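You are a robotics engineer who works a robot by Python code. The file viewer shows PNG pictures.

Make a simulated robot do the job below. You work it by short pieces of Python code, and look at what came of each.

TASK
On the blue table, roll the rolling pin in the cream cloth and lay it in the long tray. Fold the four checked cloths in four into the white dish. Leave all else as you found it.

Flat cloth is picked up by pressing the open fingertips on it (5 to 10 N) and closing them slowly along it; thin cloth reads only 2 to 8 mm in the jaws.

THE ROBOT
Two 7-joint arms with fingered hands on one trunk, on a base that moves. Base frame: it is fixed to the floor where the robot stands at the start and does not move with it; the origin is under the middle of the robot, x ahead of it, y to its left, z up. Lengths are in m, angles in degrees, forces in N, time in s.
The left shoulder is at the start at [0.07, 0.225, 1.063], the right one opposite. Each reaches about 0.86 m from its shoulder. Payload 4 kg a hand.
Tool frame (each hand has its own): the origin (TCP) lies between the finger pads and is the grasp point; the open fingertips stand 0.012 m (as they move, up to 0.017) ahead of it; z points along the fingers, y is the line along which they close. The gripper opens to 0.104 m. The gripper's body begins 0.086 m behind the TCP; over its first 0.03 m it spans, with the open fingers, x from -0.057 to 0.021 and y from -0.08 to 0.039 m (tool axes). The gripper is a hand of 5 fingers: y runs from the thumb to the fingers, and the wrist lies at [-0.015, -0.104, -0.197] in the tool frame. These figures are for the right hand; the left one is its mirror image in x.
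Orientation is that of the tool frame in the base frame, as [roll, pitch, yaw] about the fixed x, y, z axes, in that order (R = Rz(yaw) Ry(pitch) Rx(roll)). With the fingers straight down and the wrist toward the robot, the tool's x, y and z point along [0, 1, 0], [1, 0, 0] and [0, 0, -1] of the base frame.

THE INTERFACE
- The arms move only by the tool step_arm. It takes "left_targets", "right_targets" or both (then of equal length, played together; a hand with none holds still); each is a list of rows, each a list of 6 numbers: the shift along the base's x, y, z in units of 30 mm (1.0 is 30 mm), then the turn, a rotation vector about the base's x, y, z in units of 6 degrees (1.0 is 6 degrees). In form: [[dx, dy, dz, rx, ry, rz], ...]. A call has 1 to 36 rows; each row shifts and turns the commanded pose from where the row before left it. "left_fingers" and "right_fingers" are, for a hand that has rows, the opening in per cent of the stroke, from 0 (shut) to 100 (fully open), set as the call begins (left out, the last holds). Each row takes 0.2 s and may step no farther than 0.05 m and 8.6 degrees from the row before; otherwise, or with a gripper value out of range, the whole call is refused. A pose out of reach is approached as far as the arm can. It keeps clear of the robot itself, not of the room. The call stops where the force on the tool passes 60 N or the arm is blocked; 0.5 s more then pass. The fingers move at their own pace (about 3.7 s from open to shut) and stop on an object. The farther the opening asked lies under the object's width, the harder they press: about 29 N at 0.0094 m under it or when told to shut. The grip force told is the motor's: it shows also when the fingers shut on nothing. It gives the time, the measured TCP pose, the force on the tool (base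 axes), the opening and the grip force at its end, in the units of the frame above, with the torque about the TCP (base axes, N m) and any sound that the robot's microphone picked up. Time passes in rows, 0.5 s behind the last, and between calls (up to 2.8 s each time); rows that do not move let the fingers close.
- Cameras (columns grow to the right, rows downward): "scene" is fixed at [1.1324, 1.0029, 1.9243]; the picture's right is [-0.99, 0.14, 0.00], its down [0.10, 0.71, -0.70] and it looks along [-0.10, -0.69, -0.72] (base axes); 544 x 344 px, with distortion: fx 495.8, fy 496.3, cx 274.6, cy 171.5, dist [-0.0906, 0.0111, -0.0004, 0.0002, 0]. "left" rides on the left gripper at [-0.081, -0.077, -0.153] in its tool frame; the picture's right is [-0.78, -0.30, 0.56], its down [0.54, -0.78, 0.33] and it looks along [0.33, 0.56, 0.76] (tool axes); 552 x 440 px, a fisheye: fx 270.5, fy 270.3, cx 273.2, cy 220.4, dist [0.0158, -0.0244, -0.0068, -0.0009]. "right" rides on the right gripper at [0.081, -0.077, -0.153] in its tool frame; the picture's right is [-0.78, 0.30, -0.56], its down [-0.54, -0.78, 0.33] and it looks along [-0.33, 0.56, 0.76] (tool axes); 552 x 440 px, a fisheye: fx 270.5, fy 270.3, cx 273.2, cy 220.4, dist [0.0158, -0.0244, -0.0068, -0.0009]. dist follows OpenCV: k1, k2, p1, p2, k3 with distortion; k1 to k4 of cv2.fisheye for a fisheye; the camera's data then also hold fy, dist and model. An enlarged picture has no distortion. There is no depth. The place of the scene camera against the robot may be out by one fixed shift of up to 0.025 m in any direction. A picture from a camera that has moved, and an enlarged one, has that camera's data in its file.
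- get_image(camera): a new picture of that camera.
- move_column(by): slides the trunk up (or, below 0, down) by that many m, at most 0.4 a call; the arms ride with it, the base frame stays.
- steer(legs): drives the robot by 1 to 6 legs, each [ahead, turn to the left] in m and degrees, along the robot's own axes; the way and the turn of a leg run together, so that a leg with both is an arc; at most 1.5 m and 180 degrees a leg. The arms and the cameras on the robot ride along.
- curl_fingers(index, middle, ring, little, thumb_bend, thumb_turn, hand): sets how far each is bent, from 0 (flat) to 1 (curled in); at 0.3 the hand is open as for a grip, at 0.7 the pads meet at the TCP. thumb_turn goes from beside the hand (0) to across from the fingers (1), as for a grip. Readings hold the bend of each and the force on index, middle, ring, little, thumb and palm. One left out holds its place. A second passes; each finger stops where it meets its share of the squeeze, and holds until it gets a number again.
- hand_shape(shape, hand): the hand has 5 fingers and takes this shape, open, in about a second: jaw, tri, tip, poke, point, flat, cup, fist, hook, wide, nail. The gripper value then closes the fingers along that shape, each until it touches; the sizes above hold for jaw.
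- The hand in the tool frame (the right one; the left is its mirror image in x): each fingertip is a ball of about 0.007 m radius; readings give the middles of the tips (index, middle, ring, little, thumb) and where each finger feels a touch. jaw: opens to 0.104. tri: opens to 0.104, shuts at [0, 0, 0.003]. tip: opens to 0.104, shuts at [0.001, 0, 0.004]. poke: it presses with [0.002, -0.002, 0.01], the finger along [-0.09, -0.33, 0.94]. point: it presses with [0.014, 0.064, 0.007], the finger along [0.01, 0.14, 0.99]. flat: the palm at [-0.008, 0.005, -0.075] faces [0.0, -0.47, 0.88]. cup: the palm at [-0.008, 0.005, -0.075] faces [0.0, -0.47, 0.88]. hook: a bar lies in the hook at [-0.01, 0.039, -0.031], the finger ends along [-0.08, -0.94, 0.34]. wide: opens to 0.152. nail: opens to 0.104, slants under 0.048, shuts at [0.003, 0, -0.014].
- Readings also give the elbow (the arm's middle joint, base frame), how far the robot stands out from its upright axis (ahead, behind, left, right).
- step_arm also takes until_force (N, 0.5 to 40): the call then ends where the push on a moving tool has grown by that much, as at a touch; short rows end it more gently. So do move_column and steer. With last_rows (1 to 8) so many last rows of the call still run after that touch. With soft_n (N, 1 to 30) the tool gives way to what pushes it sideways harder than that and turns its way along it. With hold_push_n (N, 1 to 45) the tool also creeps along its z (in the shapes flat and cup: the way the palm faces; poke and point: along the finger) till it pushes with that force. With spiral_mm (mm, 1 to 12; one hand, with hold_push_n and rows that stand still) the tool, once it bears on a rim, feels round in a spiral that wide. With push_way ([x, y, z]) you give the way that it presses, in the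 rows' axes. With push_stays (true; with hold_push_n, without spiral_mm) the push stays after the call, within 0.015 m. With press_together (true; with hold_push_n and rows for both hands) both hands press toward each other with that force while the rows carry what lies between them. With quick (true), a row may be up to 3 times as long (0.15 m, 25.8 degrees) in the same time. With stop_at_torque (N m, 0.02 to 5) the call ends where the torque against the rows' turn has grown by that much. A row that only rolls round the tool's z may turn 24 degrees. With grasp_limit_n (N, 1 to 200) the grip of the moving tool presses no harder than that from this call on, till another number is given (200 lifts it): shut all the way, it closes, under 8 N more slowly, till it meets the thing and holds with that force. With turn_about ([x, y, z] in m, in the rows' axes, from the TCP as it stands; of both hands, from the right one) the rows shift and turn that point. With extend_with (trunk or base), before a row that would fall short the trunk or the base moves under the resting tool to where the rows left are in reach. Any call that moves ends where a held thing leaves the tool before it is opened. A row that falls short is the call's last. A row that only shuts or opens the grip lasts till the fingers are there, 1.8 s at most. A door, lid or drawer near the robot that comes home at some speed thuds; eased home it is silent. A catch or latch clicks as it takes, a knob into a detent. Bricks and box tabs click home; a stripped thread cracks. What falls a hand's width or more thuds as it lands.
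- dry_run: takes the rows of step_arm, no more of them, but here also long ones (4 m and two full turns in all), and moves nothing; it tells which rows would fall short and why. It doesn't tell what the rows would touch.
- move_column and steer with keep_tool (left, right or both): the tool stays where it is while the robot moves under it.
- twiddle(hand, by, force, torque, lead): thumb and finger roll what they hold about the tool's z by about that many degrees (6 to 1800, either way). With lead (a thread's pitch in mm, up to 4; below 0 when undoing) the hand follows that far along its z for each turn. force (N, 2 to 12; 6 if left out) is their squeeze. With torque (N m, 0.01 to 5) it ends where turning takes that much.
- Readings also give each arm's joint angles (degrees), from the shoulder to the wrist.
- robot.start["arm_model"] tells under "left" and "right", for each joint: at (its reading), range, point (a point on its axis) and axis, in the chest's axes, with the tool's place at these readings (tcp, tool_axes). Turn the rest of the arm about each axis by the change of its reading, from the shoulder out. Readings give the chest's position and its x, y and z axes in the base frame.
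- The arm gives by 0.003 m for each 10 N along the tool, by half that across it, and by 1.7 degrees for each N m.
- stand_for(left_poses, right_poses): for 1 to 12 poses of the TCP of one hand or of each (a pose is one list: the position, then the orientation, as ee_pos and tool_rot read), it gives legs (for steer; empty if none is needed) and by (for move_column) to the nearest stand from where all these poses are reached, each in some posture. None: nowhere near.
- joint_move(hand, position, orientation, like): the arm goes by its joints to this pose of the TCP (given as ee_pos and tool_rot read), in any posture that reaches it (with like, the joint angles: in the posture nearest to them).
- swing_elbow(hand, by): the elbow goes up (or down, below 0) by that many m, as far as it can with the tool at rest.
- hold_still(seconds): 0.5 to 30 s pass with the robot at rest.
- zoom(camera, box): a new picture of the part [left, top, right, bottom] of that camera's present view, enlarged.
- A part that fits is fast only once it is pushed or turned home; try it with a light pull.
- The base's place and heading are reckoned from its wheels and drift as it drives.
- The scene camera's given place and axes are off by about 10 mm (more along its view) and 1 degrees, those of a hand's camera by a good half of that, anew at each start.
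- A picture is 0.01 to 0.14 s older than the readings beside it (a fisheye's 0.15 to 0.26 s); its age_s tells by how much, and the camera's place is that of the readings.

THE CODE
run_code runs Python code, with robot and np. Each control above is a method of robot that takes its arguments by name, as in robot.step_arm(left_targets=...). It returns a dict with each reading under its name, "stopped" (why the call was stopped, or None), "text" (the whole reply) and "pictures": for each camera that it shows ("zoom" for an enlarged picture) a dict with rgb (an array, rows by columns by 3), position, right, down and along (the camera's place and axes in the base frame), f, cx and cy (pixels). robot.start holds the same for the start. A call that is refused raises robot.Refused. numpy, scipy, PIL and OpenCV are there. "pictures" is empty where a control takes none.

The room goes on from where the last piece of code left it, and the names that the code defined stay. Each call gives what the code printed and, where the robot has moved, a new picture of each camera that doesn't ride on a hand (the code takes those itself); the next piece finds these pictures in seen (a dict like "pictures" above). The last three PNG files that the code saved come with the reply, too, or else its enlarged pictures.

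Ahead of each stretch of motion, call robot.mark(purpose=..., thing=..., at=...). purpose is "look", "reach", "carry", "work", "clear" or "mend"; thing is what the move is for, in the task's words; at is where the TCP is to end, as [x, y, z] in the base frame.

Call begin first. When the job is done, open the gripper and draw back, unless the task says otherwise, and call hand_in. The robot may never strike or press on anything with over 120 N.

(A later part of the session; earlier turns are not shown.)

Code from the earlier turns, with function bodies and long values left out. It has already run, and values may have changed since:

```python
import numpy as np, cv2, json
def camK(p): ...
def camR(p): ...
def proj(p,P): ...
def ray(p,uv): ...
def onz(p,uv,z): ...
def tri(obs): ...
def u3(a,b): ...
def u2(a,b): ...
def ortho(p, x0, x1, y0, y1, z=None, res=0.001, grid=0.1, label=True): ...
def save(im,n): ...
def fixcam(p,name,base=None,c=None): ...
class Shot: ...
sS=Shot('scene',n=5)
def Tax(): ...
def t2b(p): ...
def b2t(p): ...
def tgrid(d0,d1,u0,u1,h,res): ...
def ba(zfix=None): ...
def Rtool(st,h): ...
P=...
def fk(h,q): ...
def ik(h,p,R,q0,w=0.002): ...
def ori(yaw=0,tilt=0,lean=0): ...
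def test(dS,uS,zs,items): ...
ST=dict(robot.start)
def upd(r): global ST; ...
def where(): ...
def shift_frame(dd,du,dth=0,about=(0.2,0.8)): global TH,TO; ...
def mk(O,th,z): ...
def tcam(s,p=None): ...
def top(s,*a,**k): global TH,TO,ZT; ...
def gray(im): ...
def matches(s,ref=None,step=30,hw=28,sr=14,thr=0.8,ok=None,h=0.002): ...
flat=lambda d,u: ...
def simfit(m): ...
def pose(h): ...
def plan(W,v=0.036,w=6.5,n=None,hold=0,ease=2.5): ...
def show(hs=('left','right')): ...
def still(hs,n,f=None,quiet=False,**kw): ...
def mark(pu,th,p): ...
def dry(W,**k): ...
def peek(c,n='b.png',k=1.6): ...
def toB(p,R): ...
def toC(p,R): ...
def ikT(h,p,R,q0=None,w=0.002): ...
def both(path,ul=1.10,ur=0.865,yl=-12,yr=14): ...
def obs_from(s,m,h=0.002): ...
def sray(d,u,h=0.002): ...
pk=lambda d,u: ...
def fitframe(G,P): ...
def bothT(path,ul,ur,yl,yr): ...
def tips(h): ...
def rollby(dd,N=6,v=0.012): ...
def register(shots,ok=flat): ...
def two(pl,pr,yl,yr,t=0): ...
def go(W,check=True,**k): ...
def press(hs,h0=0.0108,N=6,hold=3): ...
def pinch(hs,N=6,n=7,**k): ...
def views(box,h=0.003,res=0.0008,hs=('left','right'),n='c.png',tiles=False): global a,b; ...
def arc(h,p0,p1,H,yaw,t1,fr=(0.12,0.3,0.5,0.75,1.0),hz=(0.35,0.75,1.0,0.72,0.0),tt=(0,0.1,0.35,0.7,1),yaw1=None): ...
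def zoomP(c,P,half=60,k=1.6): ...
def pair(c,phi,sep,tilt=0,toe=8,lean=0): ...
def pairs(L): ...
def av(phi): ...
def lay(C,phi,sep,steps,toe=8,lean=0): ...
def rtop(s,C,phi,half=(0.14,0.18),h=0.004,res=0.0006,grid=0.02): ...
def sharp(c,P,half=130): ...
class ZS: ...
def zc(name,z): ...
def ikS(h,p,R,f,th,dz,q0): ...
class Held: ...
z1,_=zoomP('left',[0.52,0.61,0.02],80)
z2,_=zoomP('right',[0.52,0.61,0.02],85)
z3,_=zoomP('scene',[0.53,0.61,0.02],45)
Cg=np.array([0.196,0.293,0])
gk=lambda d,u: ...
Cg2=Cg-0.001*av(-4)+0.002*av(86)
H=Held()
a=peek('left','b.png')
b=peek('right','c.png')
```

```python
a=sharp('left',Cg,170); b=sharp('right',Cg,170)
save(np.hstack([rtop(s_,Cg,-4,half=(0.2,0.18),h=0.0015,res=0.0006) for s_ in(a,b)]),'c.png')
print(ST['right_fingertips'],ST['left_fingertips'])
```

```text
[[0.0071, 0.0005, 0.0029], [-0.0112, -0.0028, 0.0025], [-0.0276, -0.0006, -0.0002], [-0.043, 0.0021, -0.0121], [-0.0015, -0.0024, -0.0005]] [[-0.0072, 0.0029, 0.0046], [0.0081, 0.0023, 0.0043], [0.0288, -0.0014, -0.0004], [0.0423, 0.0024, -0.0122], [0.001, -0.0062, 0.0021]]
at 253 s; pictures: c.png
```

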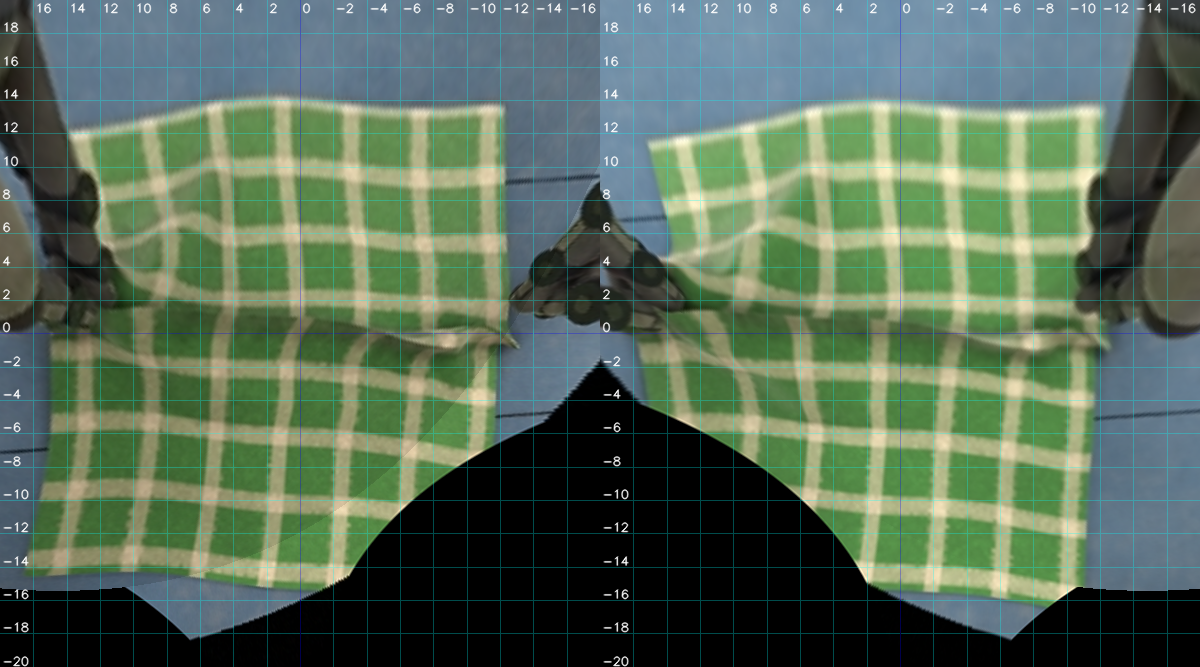

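```python
PR=Cg-0.013*av(-4)-0.092*av(86)
mark('mend','green checked cloth',PR+[0,0,0.011])
go({'right':[(PR+[0,0,0.04],ori(0,1)),(PR+[0,0,0.014],ori(0,1))]},n=9,f={'right':44})
press(['right'],h0=0.0108,N=5,hold=2); pinch(['right'],N=5,n=9)
a=peek('left','a.png')
pl,Rl=pose('left'); pr,Rr=pose('right')
mark('work','green checked cloth',pl+[0,0,0.16])
go({'left':[([pl[0]-0.005,pl[1]+0.003,0.075],Rl)],'right':[([pr[0],pr[1]-0.003,0.075],Rr)]},v=0.012)
a=peek('left','b.png'); b=peek('right','c.png'); print(ST['right_fingertips'])
```

```text
["right joints allow a turn about the tool's z of: [100.0, -40.0]"]
right p [0.1774 0.2022 0.0144] yaw/tilt/lean [-0.   1.1  0.1] w 0.0465 gf 0.2 F [-0.1 -0.9 -0.3] ff [0.0, 0.0, 0.1, 0.1, 0.1, 0.0] q [ 36  81 -99 131 -13 -56 106]
t 254.6 chest z 1.2632
["right joints allow a turn about the tool's z of: [100.0, -40.0]"]
right p [0.1767 0.2026 0.0113] yaw/tilt/lean [0.1 0.8 0.1] w 0.0465 gf 0.0 F [-1.  -1.4  6.1] ff [0.0, 0.0, 0.0, 0.0, 0.1, 0.0] q [ 36  81 -99 130 -12 -56 106]
t 255.9 chest z 1.2631
["right joints allow a turn about the tool's z of: [100.0, -40.0]"]
right p [0.1768 0.2035 0.0125] yaw/tilt/lean [0.1 1.2 0.1] w 0.0 gf 29.2 F [ 0.7 -1.3  4.5] ff [0.0, 0.0, 0.1, 0.0, 0.0, 0.0] q [ 36  81 -99 131 -13 -56 107]
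t 259.9 chest z 1.2632
right [[0.007, 0.005, 0.0045], [-0.011, 0.005, 0.0043], [-0.0278, -0.0007, -0.0003], [0.0012, -0.009, 0.0029]]
["left joints allow a turn about the tool's z of: [180.0, -20.0]", "right joints allow a turn about the tool's z of: [90.0, -40.0]"]
left p [0.1976 0.4072 0.0753] yaw/tilt/lean [-12.1  -0.3  -0.4] w 0.0 gf 28.7 F [ 0.7 -1.3 -1.5] ff [0.0, 0.0, 0.0, 0.1, 0.1, 0.0] q [ 22   0 -69 108  -7 -92  50]
right p [0.1769 0.1995 0.072 ] yaw/tilt/lean [-0.   1.1  0.1] w 0.0 gf 28.4 F [ 1.4  0.4 -2.4] ff [0.1, 0.0, 0.0, 0.0, 0.0, 0.0] q [ 39  89 -95 140  -4 -56 100]
t 261.8 chest z 1.2632
[[0.007, 0.005, 0.0045], [-0.0115, 0.0049, 0.0048], [-0.0278, -0.0007, -0.0003], [-0.0437, 0.0014, -0.0121], [0.0012, -0.009, 0.0029]]
at 262 s; pictures: scene, a.png, b.png, c.png
```

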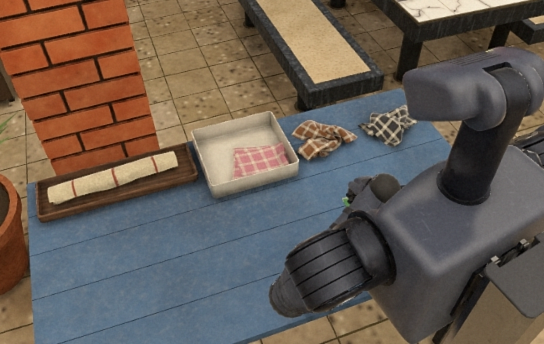

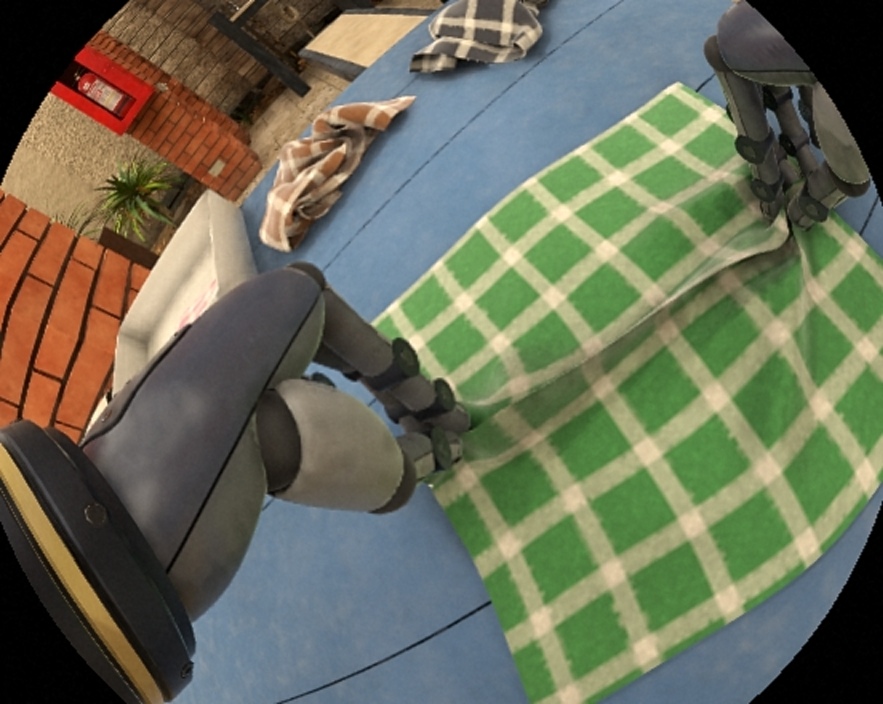

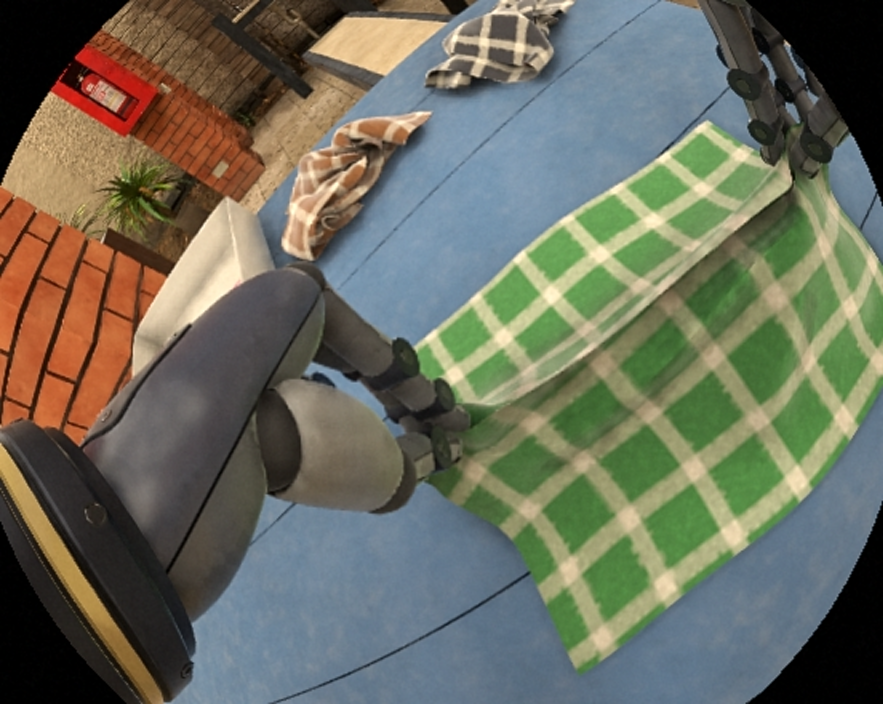

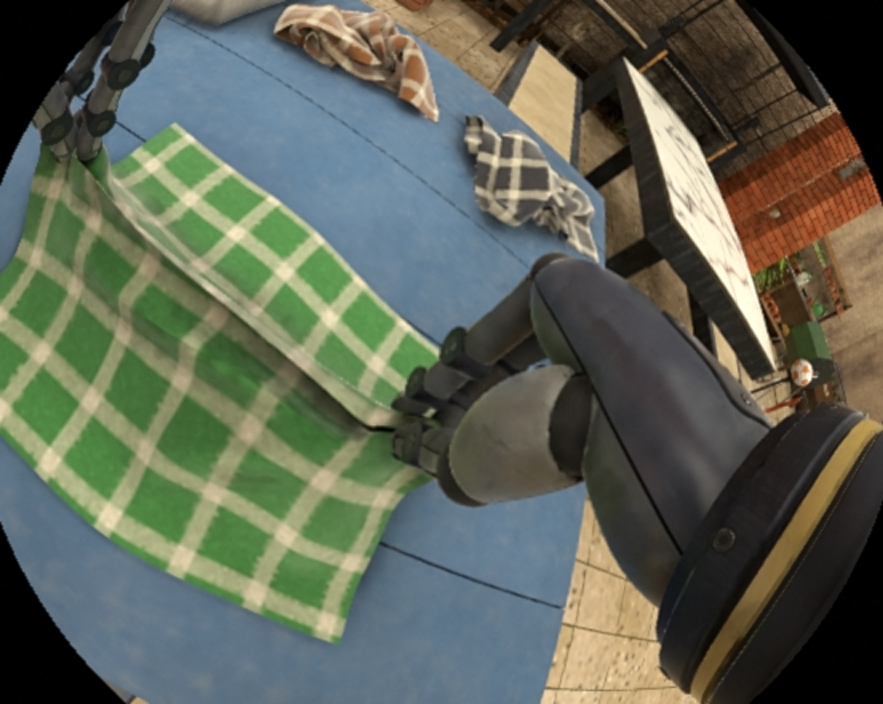

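```python
H=Held(); print(H.c,H.phi,H.sep)
go(H.at([([0.215,0.325,0.14],-2,0,0.210),([0.25,0.39,0.205],15,0,0.211),([0.25,0.48,0.21],40,0,0.211)]),v=0.026)
P=[0.25,0.48,0.1]
z1,_=zoomP('left',P,140); z2,_=zoomP('right',P,140); z3,_=zoomP('scene',P,60)
for z,n in((z1,'a'),(z2,'b'),(z3,'c')): save(cv2.resize(z['rgb'],None,fx=1.5,fy=1.5,interpolation=cv2.INTER_CUBIC),n+'.png')
cl,cr,cs=zc('left',z1),zc('right',z2),zc('scene',z3)
```

```text
[0.1872 0.3034 0.0736] -5.694522118052319 0.2087348796919193
right hand would fall short: row 4 (row 4: joint 4 at its end (1 is at the shoulder); short by 0.022 m and 1.0 degrees; another posture of the arm reaches the last pose; with extend_with the robot looks for a place from which the rows are in reach)
Traceback (most recent call last):
  File "code77", line 3, in <module>
    go(H.at([([0.215,0.325,0.14],-2,0,0.210),([0.25,0.39,0.205],15,0,0.211),([0.25,0.48,0.21],40,0,0.211)]),v=0.026)
    ~~^^^^^^^^^^^^^^^^^^^^^^^^^^^^^^^^^^^^^^^^^^^^^^^^^^^^^^^^^^^^^^^^^^^^^^^^^^^^^^^^^^^^^^^^^^^^^^^^^^^^^^^^^^^^^^
  File "code46", line 9, in go
    print('\n'.join(l for l in r['text'].split('\n') if 'fingertips at' not in l)); raise RuntimeError('not in reach; nothing moved')
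                                                                                    ^^^^^^^^^^^^^^^^^^^^^^^^^^^^^^^^^^^^^^^^^^^^^^^^^
RuntimeError: not in reach; nothing moved
at 262 s; pictures: scene
```

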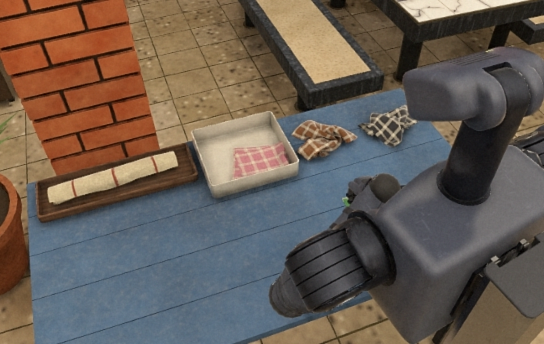

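```python
go(H.at([([0.235,0.33,0.135],5,0,0.210),([0.275,0.39,0.205],22,0,0.211),([0.26,0.48,0.21],40,0,0.211)]),v=0.026)
P=[0.26,0.48,0.1]
z1,_=zoomP('left',P,140); z2,_=zoomP('right',P,140); z3,_=zoomP('scene',P,60)
for z,n in((z1,'a'),(z2,'b'),(z3,'c')): save(cv2.resize(z['rgb'],None,fx=1.5,fy=1.5,interpolation=cv2.INTER_CUBIC),n+'.png')
cl,cr,cs=zc('left',z1),zc('right',z2),zc('scene',z3)
```

```text
["left joints allow a turn about the tool's z of: [100.0, -40.0]", "right joints allow a turn about the tool's z of: [130.0, -200.0]"]
left p [0.1924 0.5611 0.2094] yaw/tilt/lean [33.8 -0.4 -0.3] w 0.0 gf 28.8 F [ 2.7 -3.6 -0.4] ff [0.1, 0.0, 0.0, 0.0, 0.1, 0.0] q [  84   14  -97  129   55 -115  135]
right p [0.3275 0.4004 0.2102] yaw/tilt/lean [45.9  1.  -0.2] w 0.0 gf 28.6 F [-1.9 -0.  -1.7] ff [0.0, 0.1, 0.0, 0.0, 0.0, 0.1] q [ 68  58 -76 122  60 -59  30]
t 265.6 chest z 1.2629
at 266 s; pictures: scene, a.png, b.png, c.png
```

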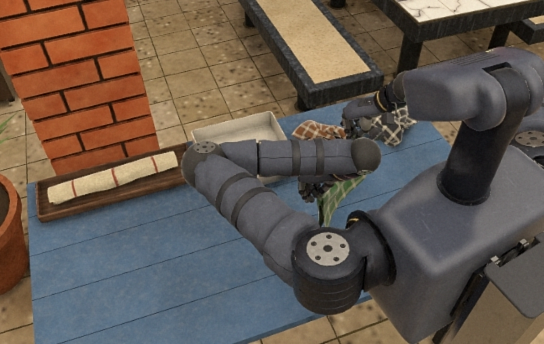

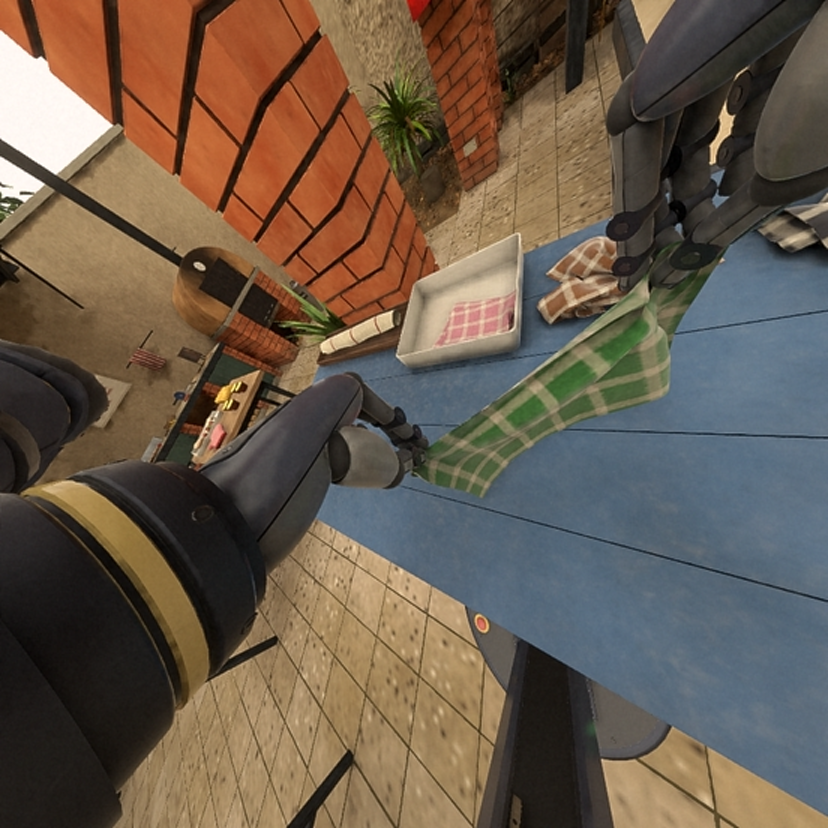

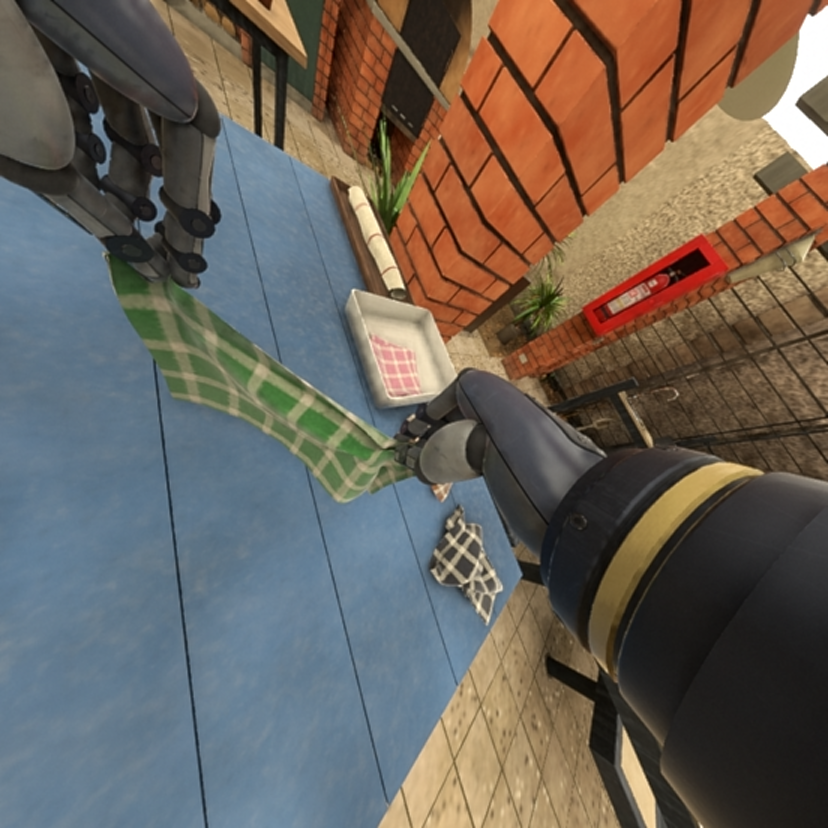

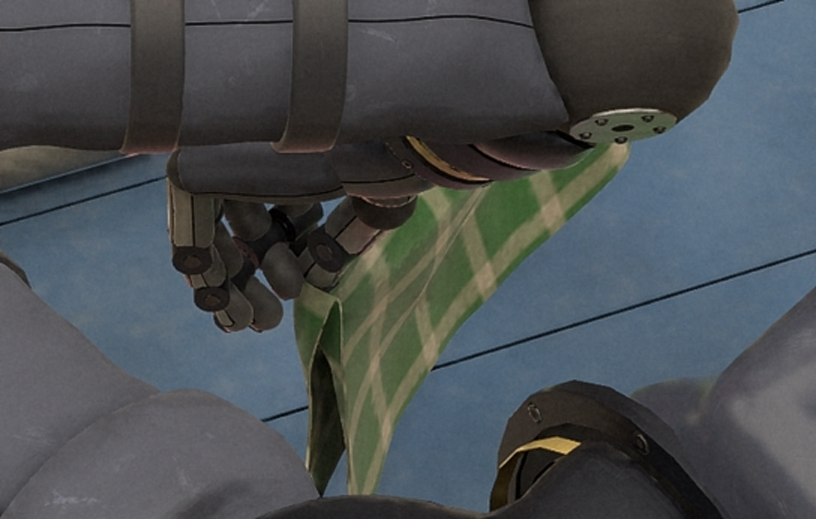

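```python
def zbox(c,bx,n,k=1.7):
    z=robot.zoom(camera=c,box=bx)['pictures']['zoom']; save(cv2.resize(z['rgb'],None,fx=k,fy=k,interpolation=cv2.INTER_CUBIC),n); return z
z1=zbox('left',[270,150,430,320],'a.png'); z2=zbox('left',[400,50,540,200],'b.png'); z3=zbox('right',[20,70,180,230],'c.png')
```

```text
at 266 s; pictures: a.png, b.png, c.png
```

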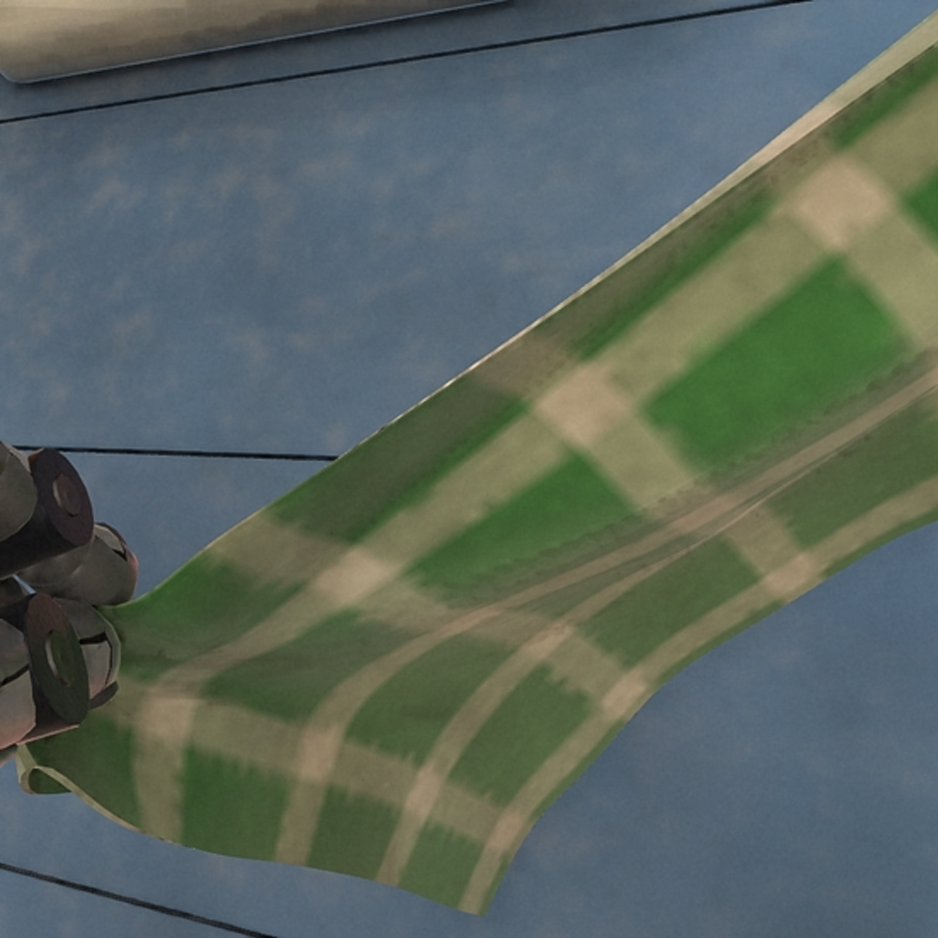

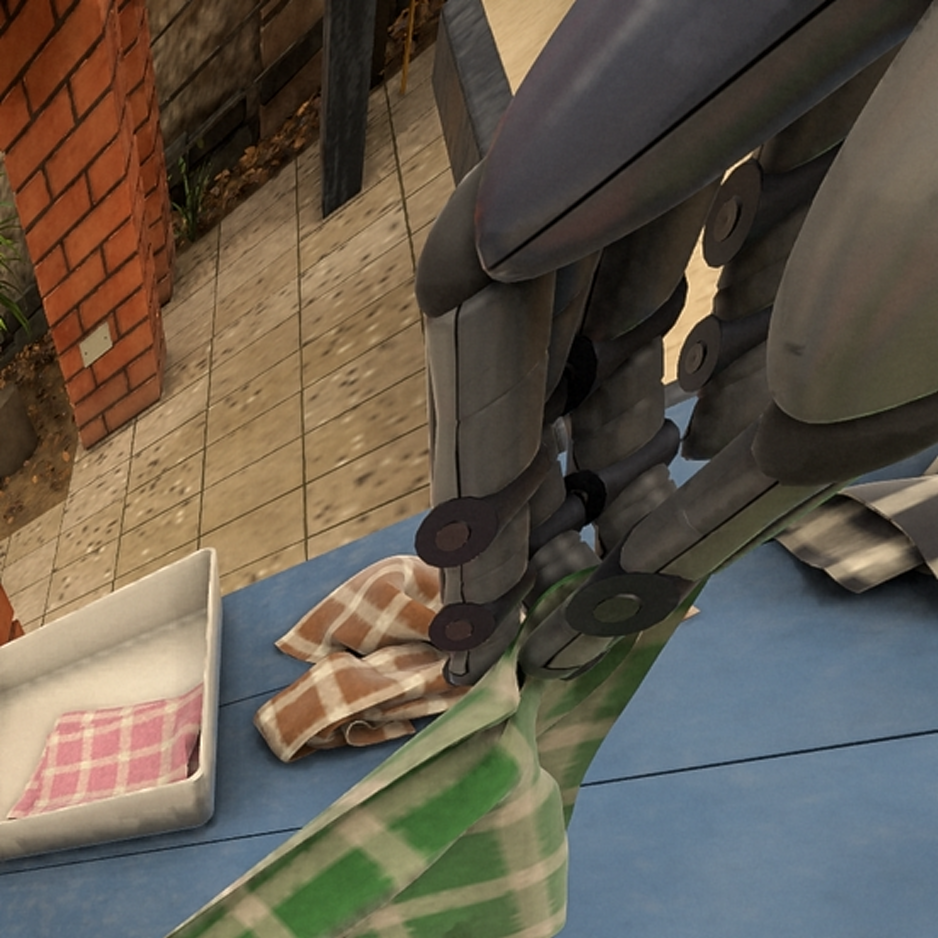

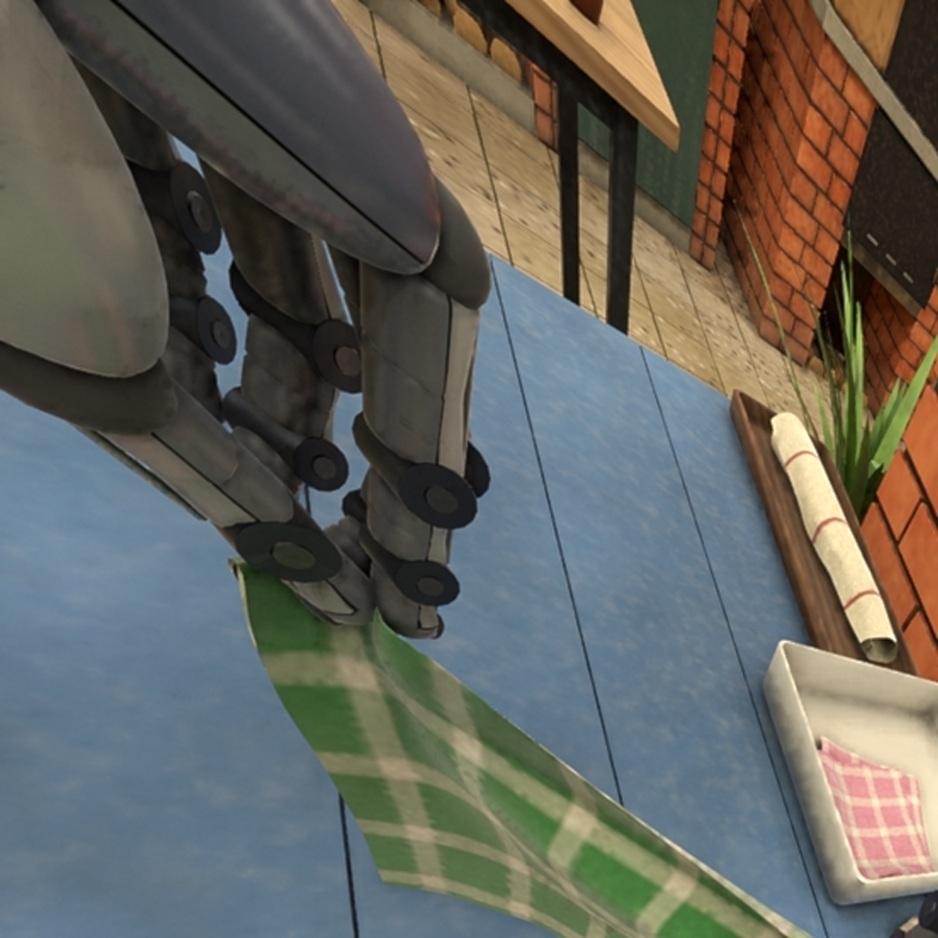

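```python
H=Held()
def layH(H,C,phi,steps,sep=None): return H.at([(np.array(C)+s*av(phi)+[0,0,h],phi,t,sep or H.sep) for s,h,t in steps])
steps=[(0.105,0.19,2),(0.112,0.166,3),(0.07,0.143,6),(0.0,0.088,11),(-0.05,0.04,15),(-0.075,0.018,16),(-0.09,0.05,12),(-0.03,0.12,3)]
for C in([0.225,0.56,0],[0.25,0.43,0],[0.225,0.62,0]):
    print(C); dry(layH(H,C,45,steps))
```

```text
[0.225, 0.56, 0]
left hand would fall short: row 6, 7 (row 6: joint 6, 7 at its end (1 is at the shoulder); short by 0.023 m and 1.0 degrees; another posture of the arm reaches the last pose; with extend_with the robot looks for a place from which the rows are in reach)
[0.25, 0.43, 0]
left hand would fall short: row 6, 7 (row 6: the arm would meet the robot's body; short by 0.033 m and 1.0 degrees; another posture of the arm reaches the last pose; with extend_with the robot looks for a place from which the rows are in reach)
[0.225, 0.62, 0]
left hand would fall short: row 6, 7 (row 6: joint 6, 7 at its end (1 is at the shoulder); short by 0.012 m and 1.0 degrees; another posture of the arm reaches the last pose; with extend_with the robot looks for a place from which the rows are in reach)
at 266 s; pictures: scene
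```

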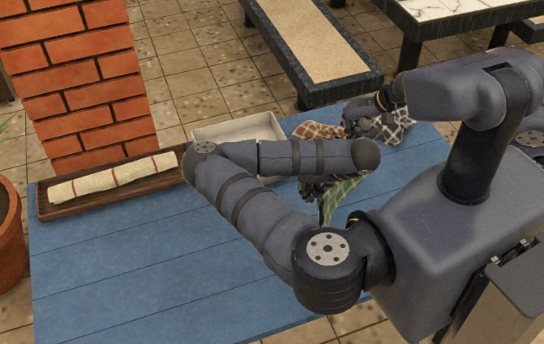

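```python
for C,phi,tm in(([0.235,0.60,0],40,8),([0.235,0.60,0],35,10),([0.24,0.56,0],35,8),([0.235,0.66,0],42,10)):
    steps=[(0.105,0.19,0),(0.112,0.166,1),(0.07,0.143,3),(0.0,0.088,tm*0.7),(-0.05,0.04,tm),(-0.075,0.018,tm),(-0.082,0.05,tm*0.6),(-0.03,0.11,0)]
    print(C,phi,tm); dry(layH(H,C,phi,steps))
```

```text
[0.235, 0.6, 0] 40 8
every row is in reach
[0.235, 0.6, 0] 35 10
every row is in reach
[0.24, 0.56, 0] 35 8
every row is in reach
[0.235, 0.66, 0] 42 10
every row is in reach
at 266 s; pictures: scene
```

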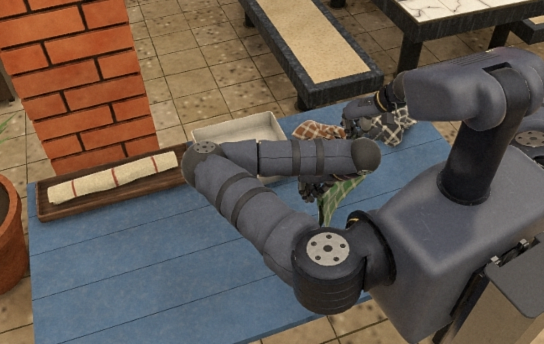

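```python
C=np.array([0.233,0.62,0]); phi=43; tm=9
steps=[(0.10,0.19,0),(0.110,0.166,1),(0.07,0.143,3),(0.0,0.088,tm*0.7),(-0.05,0.04,tm),(-0.075,0.018,tm)]
W=layH(H,C,phi,steps+[(-0.082,0.05,5),(-0.03,0.11,0)]); W2=pairs([(C+[0,0,0.1],0,0.18),(C+[0,0,0.012],phi-90,0.12,3,15,9),(C+[0.02,0,0.11],phi-80,0.12,3,15,9),([0.38,0.62,0.21],-10,0.12,12,15,9)])
r=dry({h:W[h]+W2[h] for h in W})
if 'every row' in r['text']:
    go(layH(H,C,phi,steps),v=0.02)
    a=peek('left','a.png'); b=peek('right','b.png')
```

```text
every row is in reach
["left joints allow a turn about the tool's z of: [120.0, -10.0]", "right joints allow a turn about the tool's z of: [120.0, -60.0]"]
left p [0.1063 0.6453 0.0188] yaw/tilt/lean [36.4  8.5  0.8] w 0.0 gf 29.0 F [ 2.4 -1.1  1.2] ff [0.1, 0.0, 0.1, 0.0, 0.0, 0.0] q [  60   21 -127  126   15 -115  148]
right p [0.2492 0.4913 0.0182] yaw/tilt/lean [48.7  9.9 -0.7] w 0.0 gf 29.5 F [-1.2  1.4 -0.6] ff [0.0, 0.1, 0.1, 0.1, 0.1, 0.1] q [ 41  43 -86 114   7 -44  54]
t 272.1 chest z 1.2628
at 272 s; pictures: scene, a.png, b.png
```

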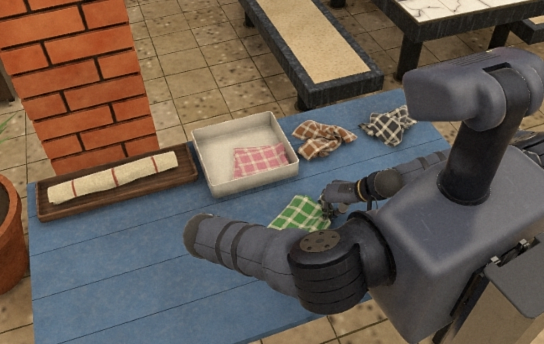

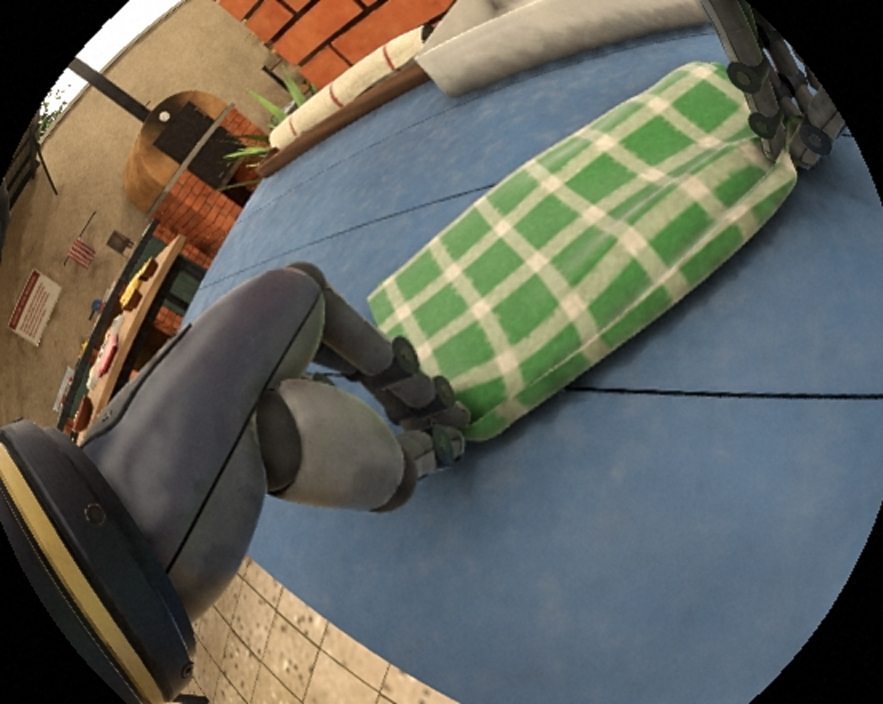

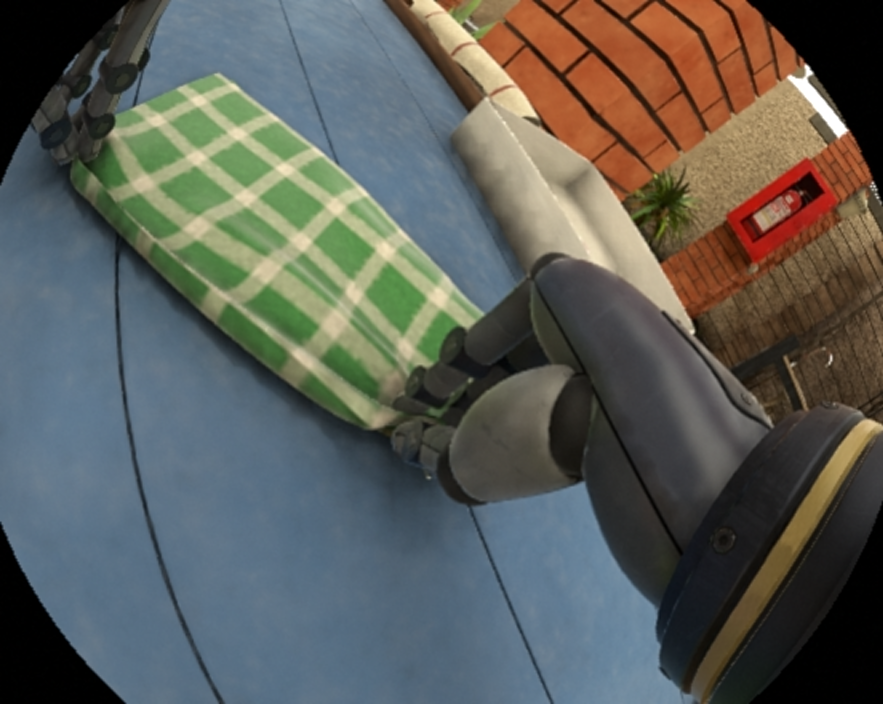

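```python
mark('clear','green checked cloth',[0.14,0.68,0.11])
go(layH(H,C,phi,[(-0.078,0.022,tm)],sep=0.213),n=7,f={'left':34,'right':34},quiet=True)
go(layH(H,C,phi,[(-0.082,0.052,5),(-0.03,0.11,0)],sep=0.215),v=0.022)
a=peek('left','a.png'); b=peek('right','b.png')
save(np.hstack([rtop(sharp(c,C,170),C,43,h=0.002) for c in('left','right')]),'c.png')
```

```text
["left joints allow a turn about the tool's z of: [120.0, -10.0]", "right joints allow a turn about the tool's z of: [120.0, -50.0]"]
["left joints allow a turn about the tool's z of: [90.0, -30.0]", "right joints allow a turn about the tool's z of: [70.0, -200.0]"]
left p [0.137  0.6781 0.1105] yaw/tilt/lean [37.  -0.2 -0.1] w 0.0357 gf 0.0 F [-1.4 -0.9 -1.3] ff [0.1, 0.0, 0.0, 0.1, 0.0, 0.1] q [  78   34 -120  140   32 -105  141]
right p [0.284  0.5208 0.1104] yaw/tilt/lean [48.9  1.1 -0.4] w 0.0365 gf 0.1 F [-0.3 -1.5 -1.1] ff [0.0, 0.1, 0.0, 0.0, 0.0, 0.0] q [ 58  36 -84 115  36 -60  44]
t 276.6 chest z 1.2629
at 277 s; pictures: scene, a.png, b.png, c.png
```

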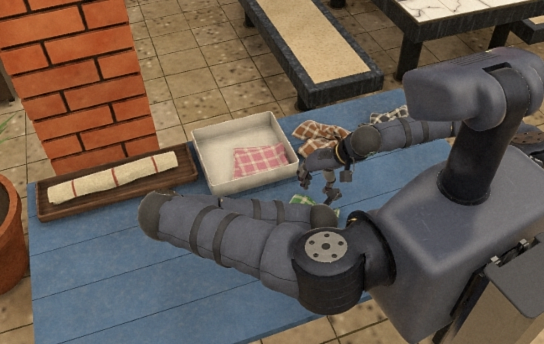

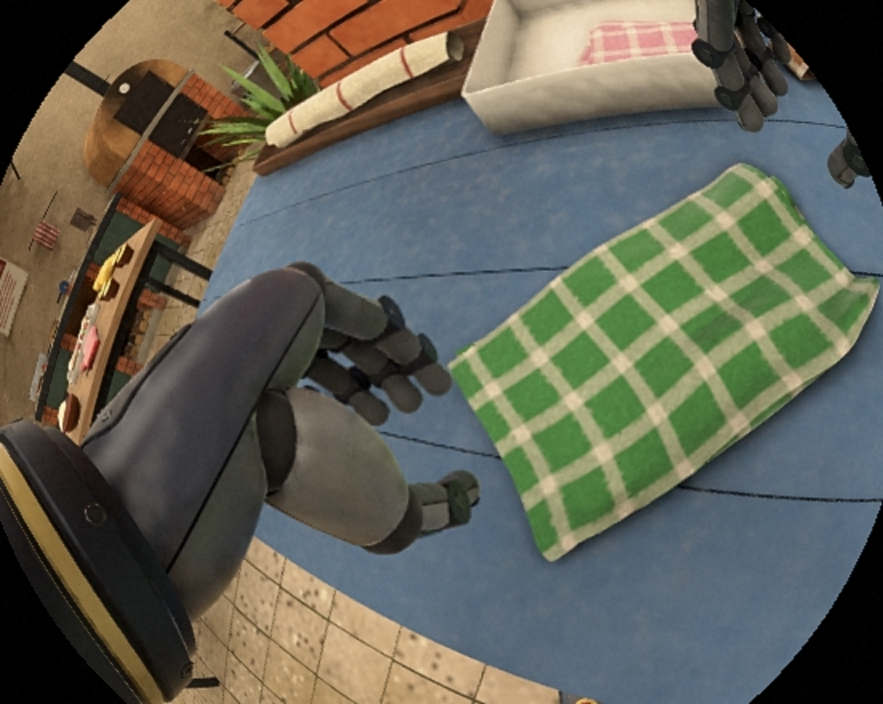

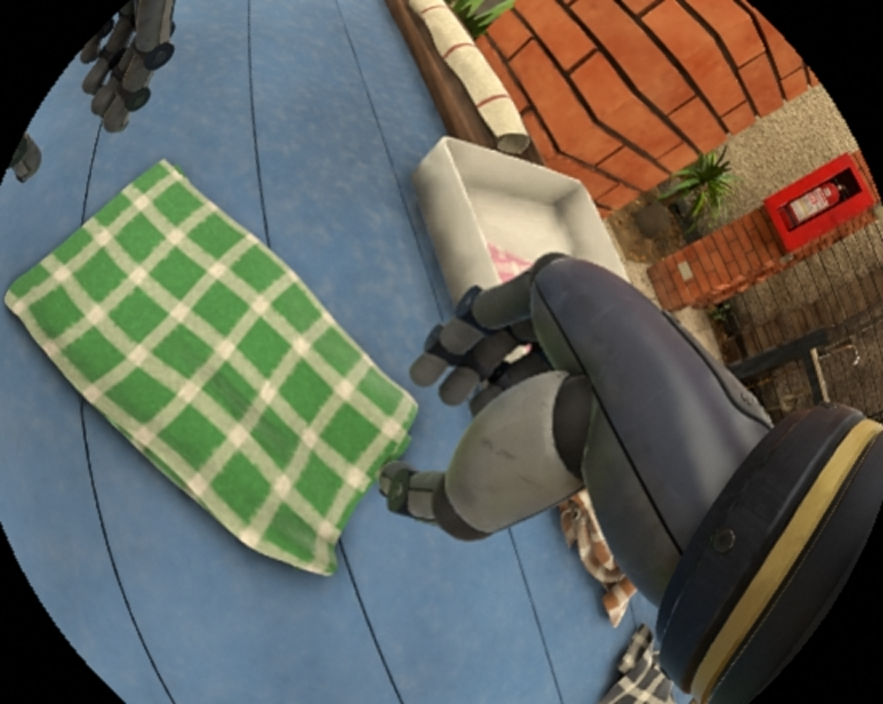

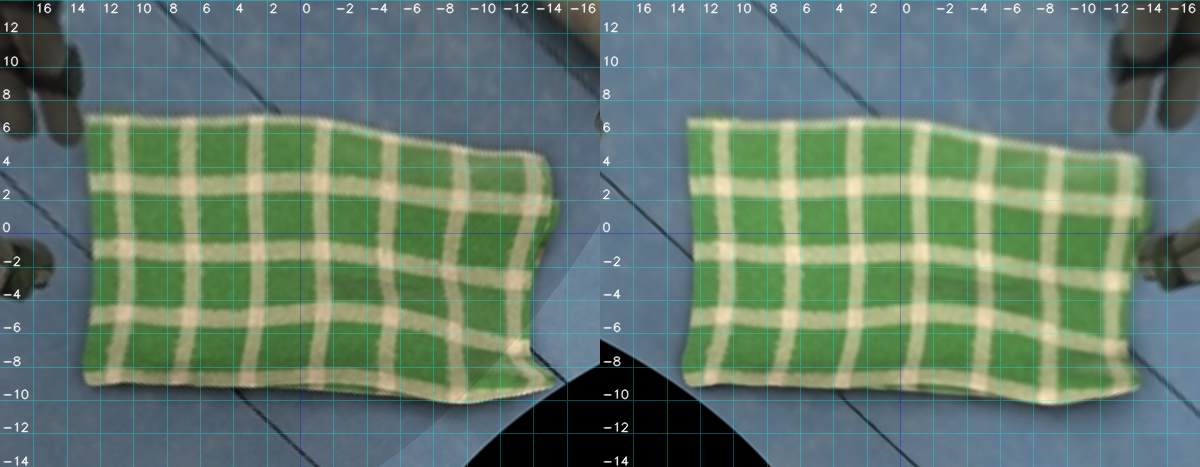

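```python
P=C+0.02*av(43)-0.12*av(133)
z1,_=zoomP('left',P,50); z2,_=zoomP('right',P,60); z3,_=zoomP('scene',P,30)
for z,n in((z1,'a'),(z2,'b'),(z3,'c')): save(cv2.resize(z['rgb'],None,fx=1.7,fy=1.7,interpolation=cv2.INTER_CUBIC),n+'.png')
cl,cr,cs=zc('left',z1),zc('right',z2),zc('scene',z3)
# height map of the top layer by plane sweep between the two hand cameras
def sweep(sa,sb,C,phi,half=(0.11,0.16),hs=np.arange(-0.008,0.034,0.001),res=0.001,win=21):
    cost=[]
    for h in hs:
        A=gray(rtop(sa,C,phi,half,h,res,grid=10)); B=gray(rtop(sb,C,phi,half,h,res,grid=10))
        f=lambda x: cv2.GaussianBlur(x,(0,0),win/3)
        cost.append(f(A*B)/np.sqrt(f(A*A)*f(B*B)+1e-3))
    cost=np.array(cost); return hs[cost.argmax(0)],cost.max(0)
sa,sb=sharp('left',C,170),sharp('right',C,170)
Hm,q=sweep(sa,sb,C,43); print((Hm[30:215:15,20:310:18]*1000).round().astype(int))
```

```text
[[-8 -8 -5  5 -1 12 10  9 15  9  7  3 -2 -8  5 -8 30]
 [-8 -4 -2 -6  0 -8  2  0  4  5 11  9 10  6 -5 -8 10]
 [-8  0  1  0  3  1  4  3  5  4  6  5 24 11  5  6  2]
 [ 0  1  2  6  2  4  3  4  6  7  8  8 11 12  7 14 11]
 [ 2  0  2 -1  2 -1  3  1  5  4 11 11 16 15 18 17 16]
 [ 4  1  2  3  2  2  3  3  4  4  8  8 12 13 16 16 16]
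 [ 1  1  1  3  2  0  2  2  4  4  6  5  8  7 10 10 -3]
 [-8  1  1  0  1  1  4  3  5  5  6  5  8  7  8  5 -8]
 [-4 -1  1  2  1  2  5  5  8 10 10 10 10  9  7  5 -1]
 [-3 -1  2  2  1  2  3  2  8  8 13 13 14 11  8  7  5]
 [-8  2  3  2  2  3  4  4  7  8 11 11 14 13 10  7  5]
 [-8 -1  4  3  4  6  7  6 11 12 15 15 18 18 10 13  7]
 [32 -8 -8 -7 -3  1  3  3 16 17 18 27 21 16  7 -8 33]]
at 277 s; pictures: a.png, b.png, c.png
```

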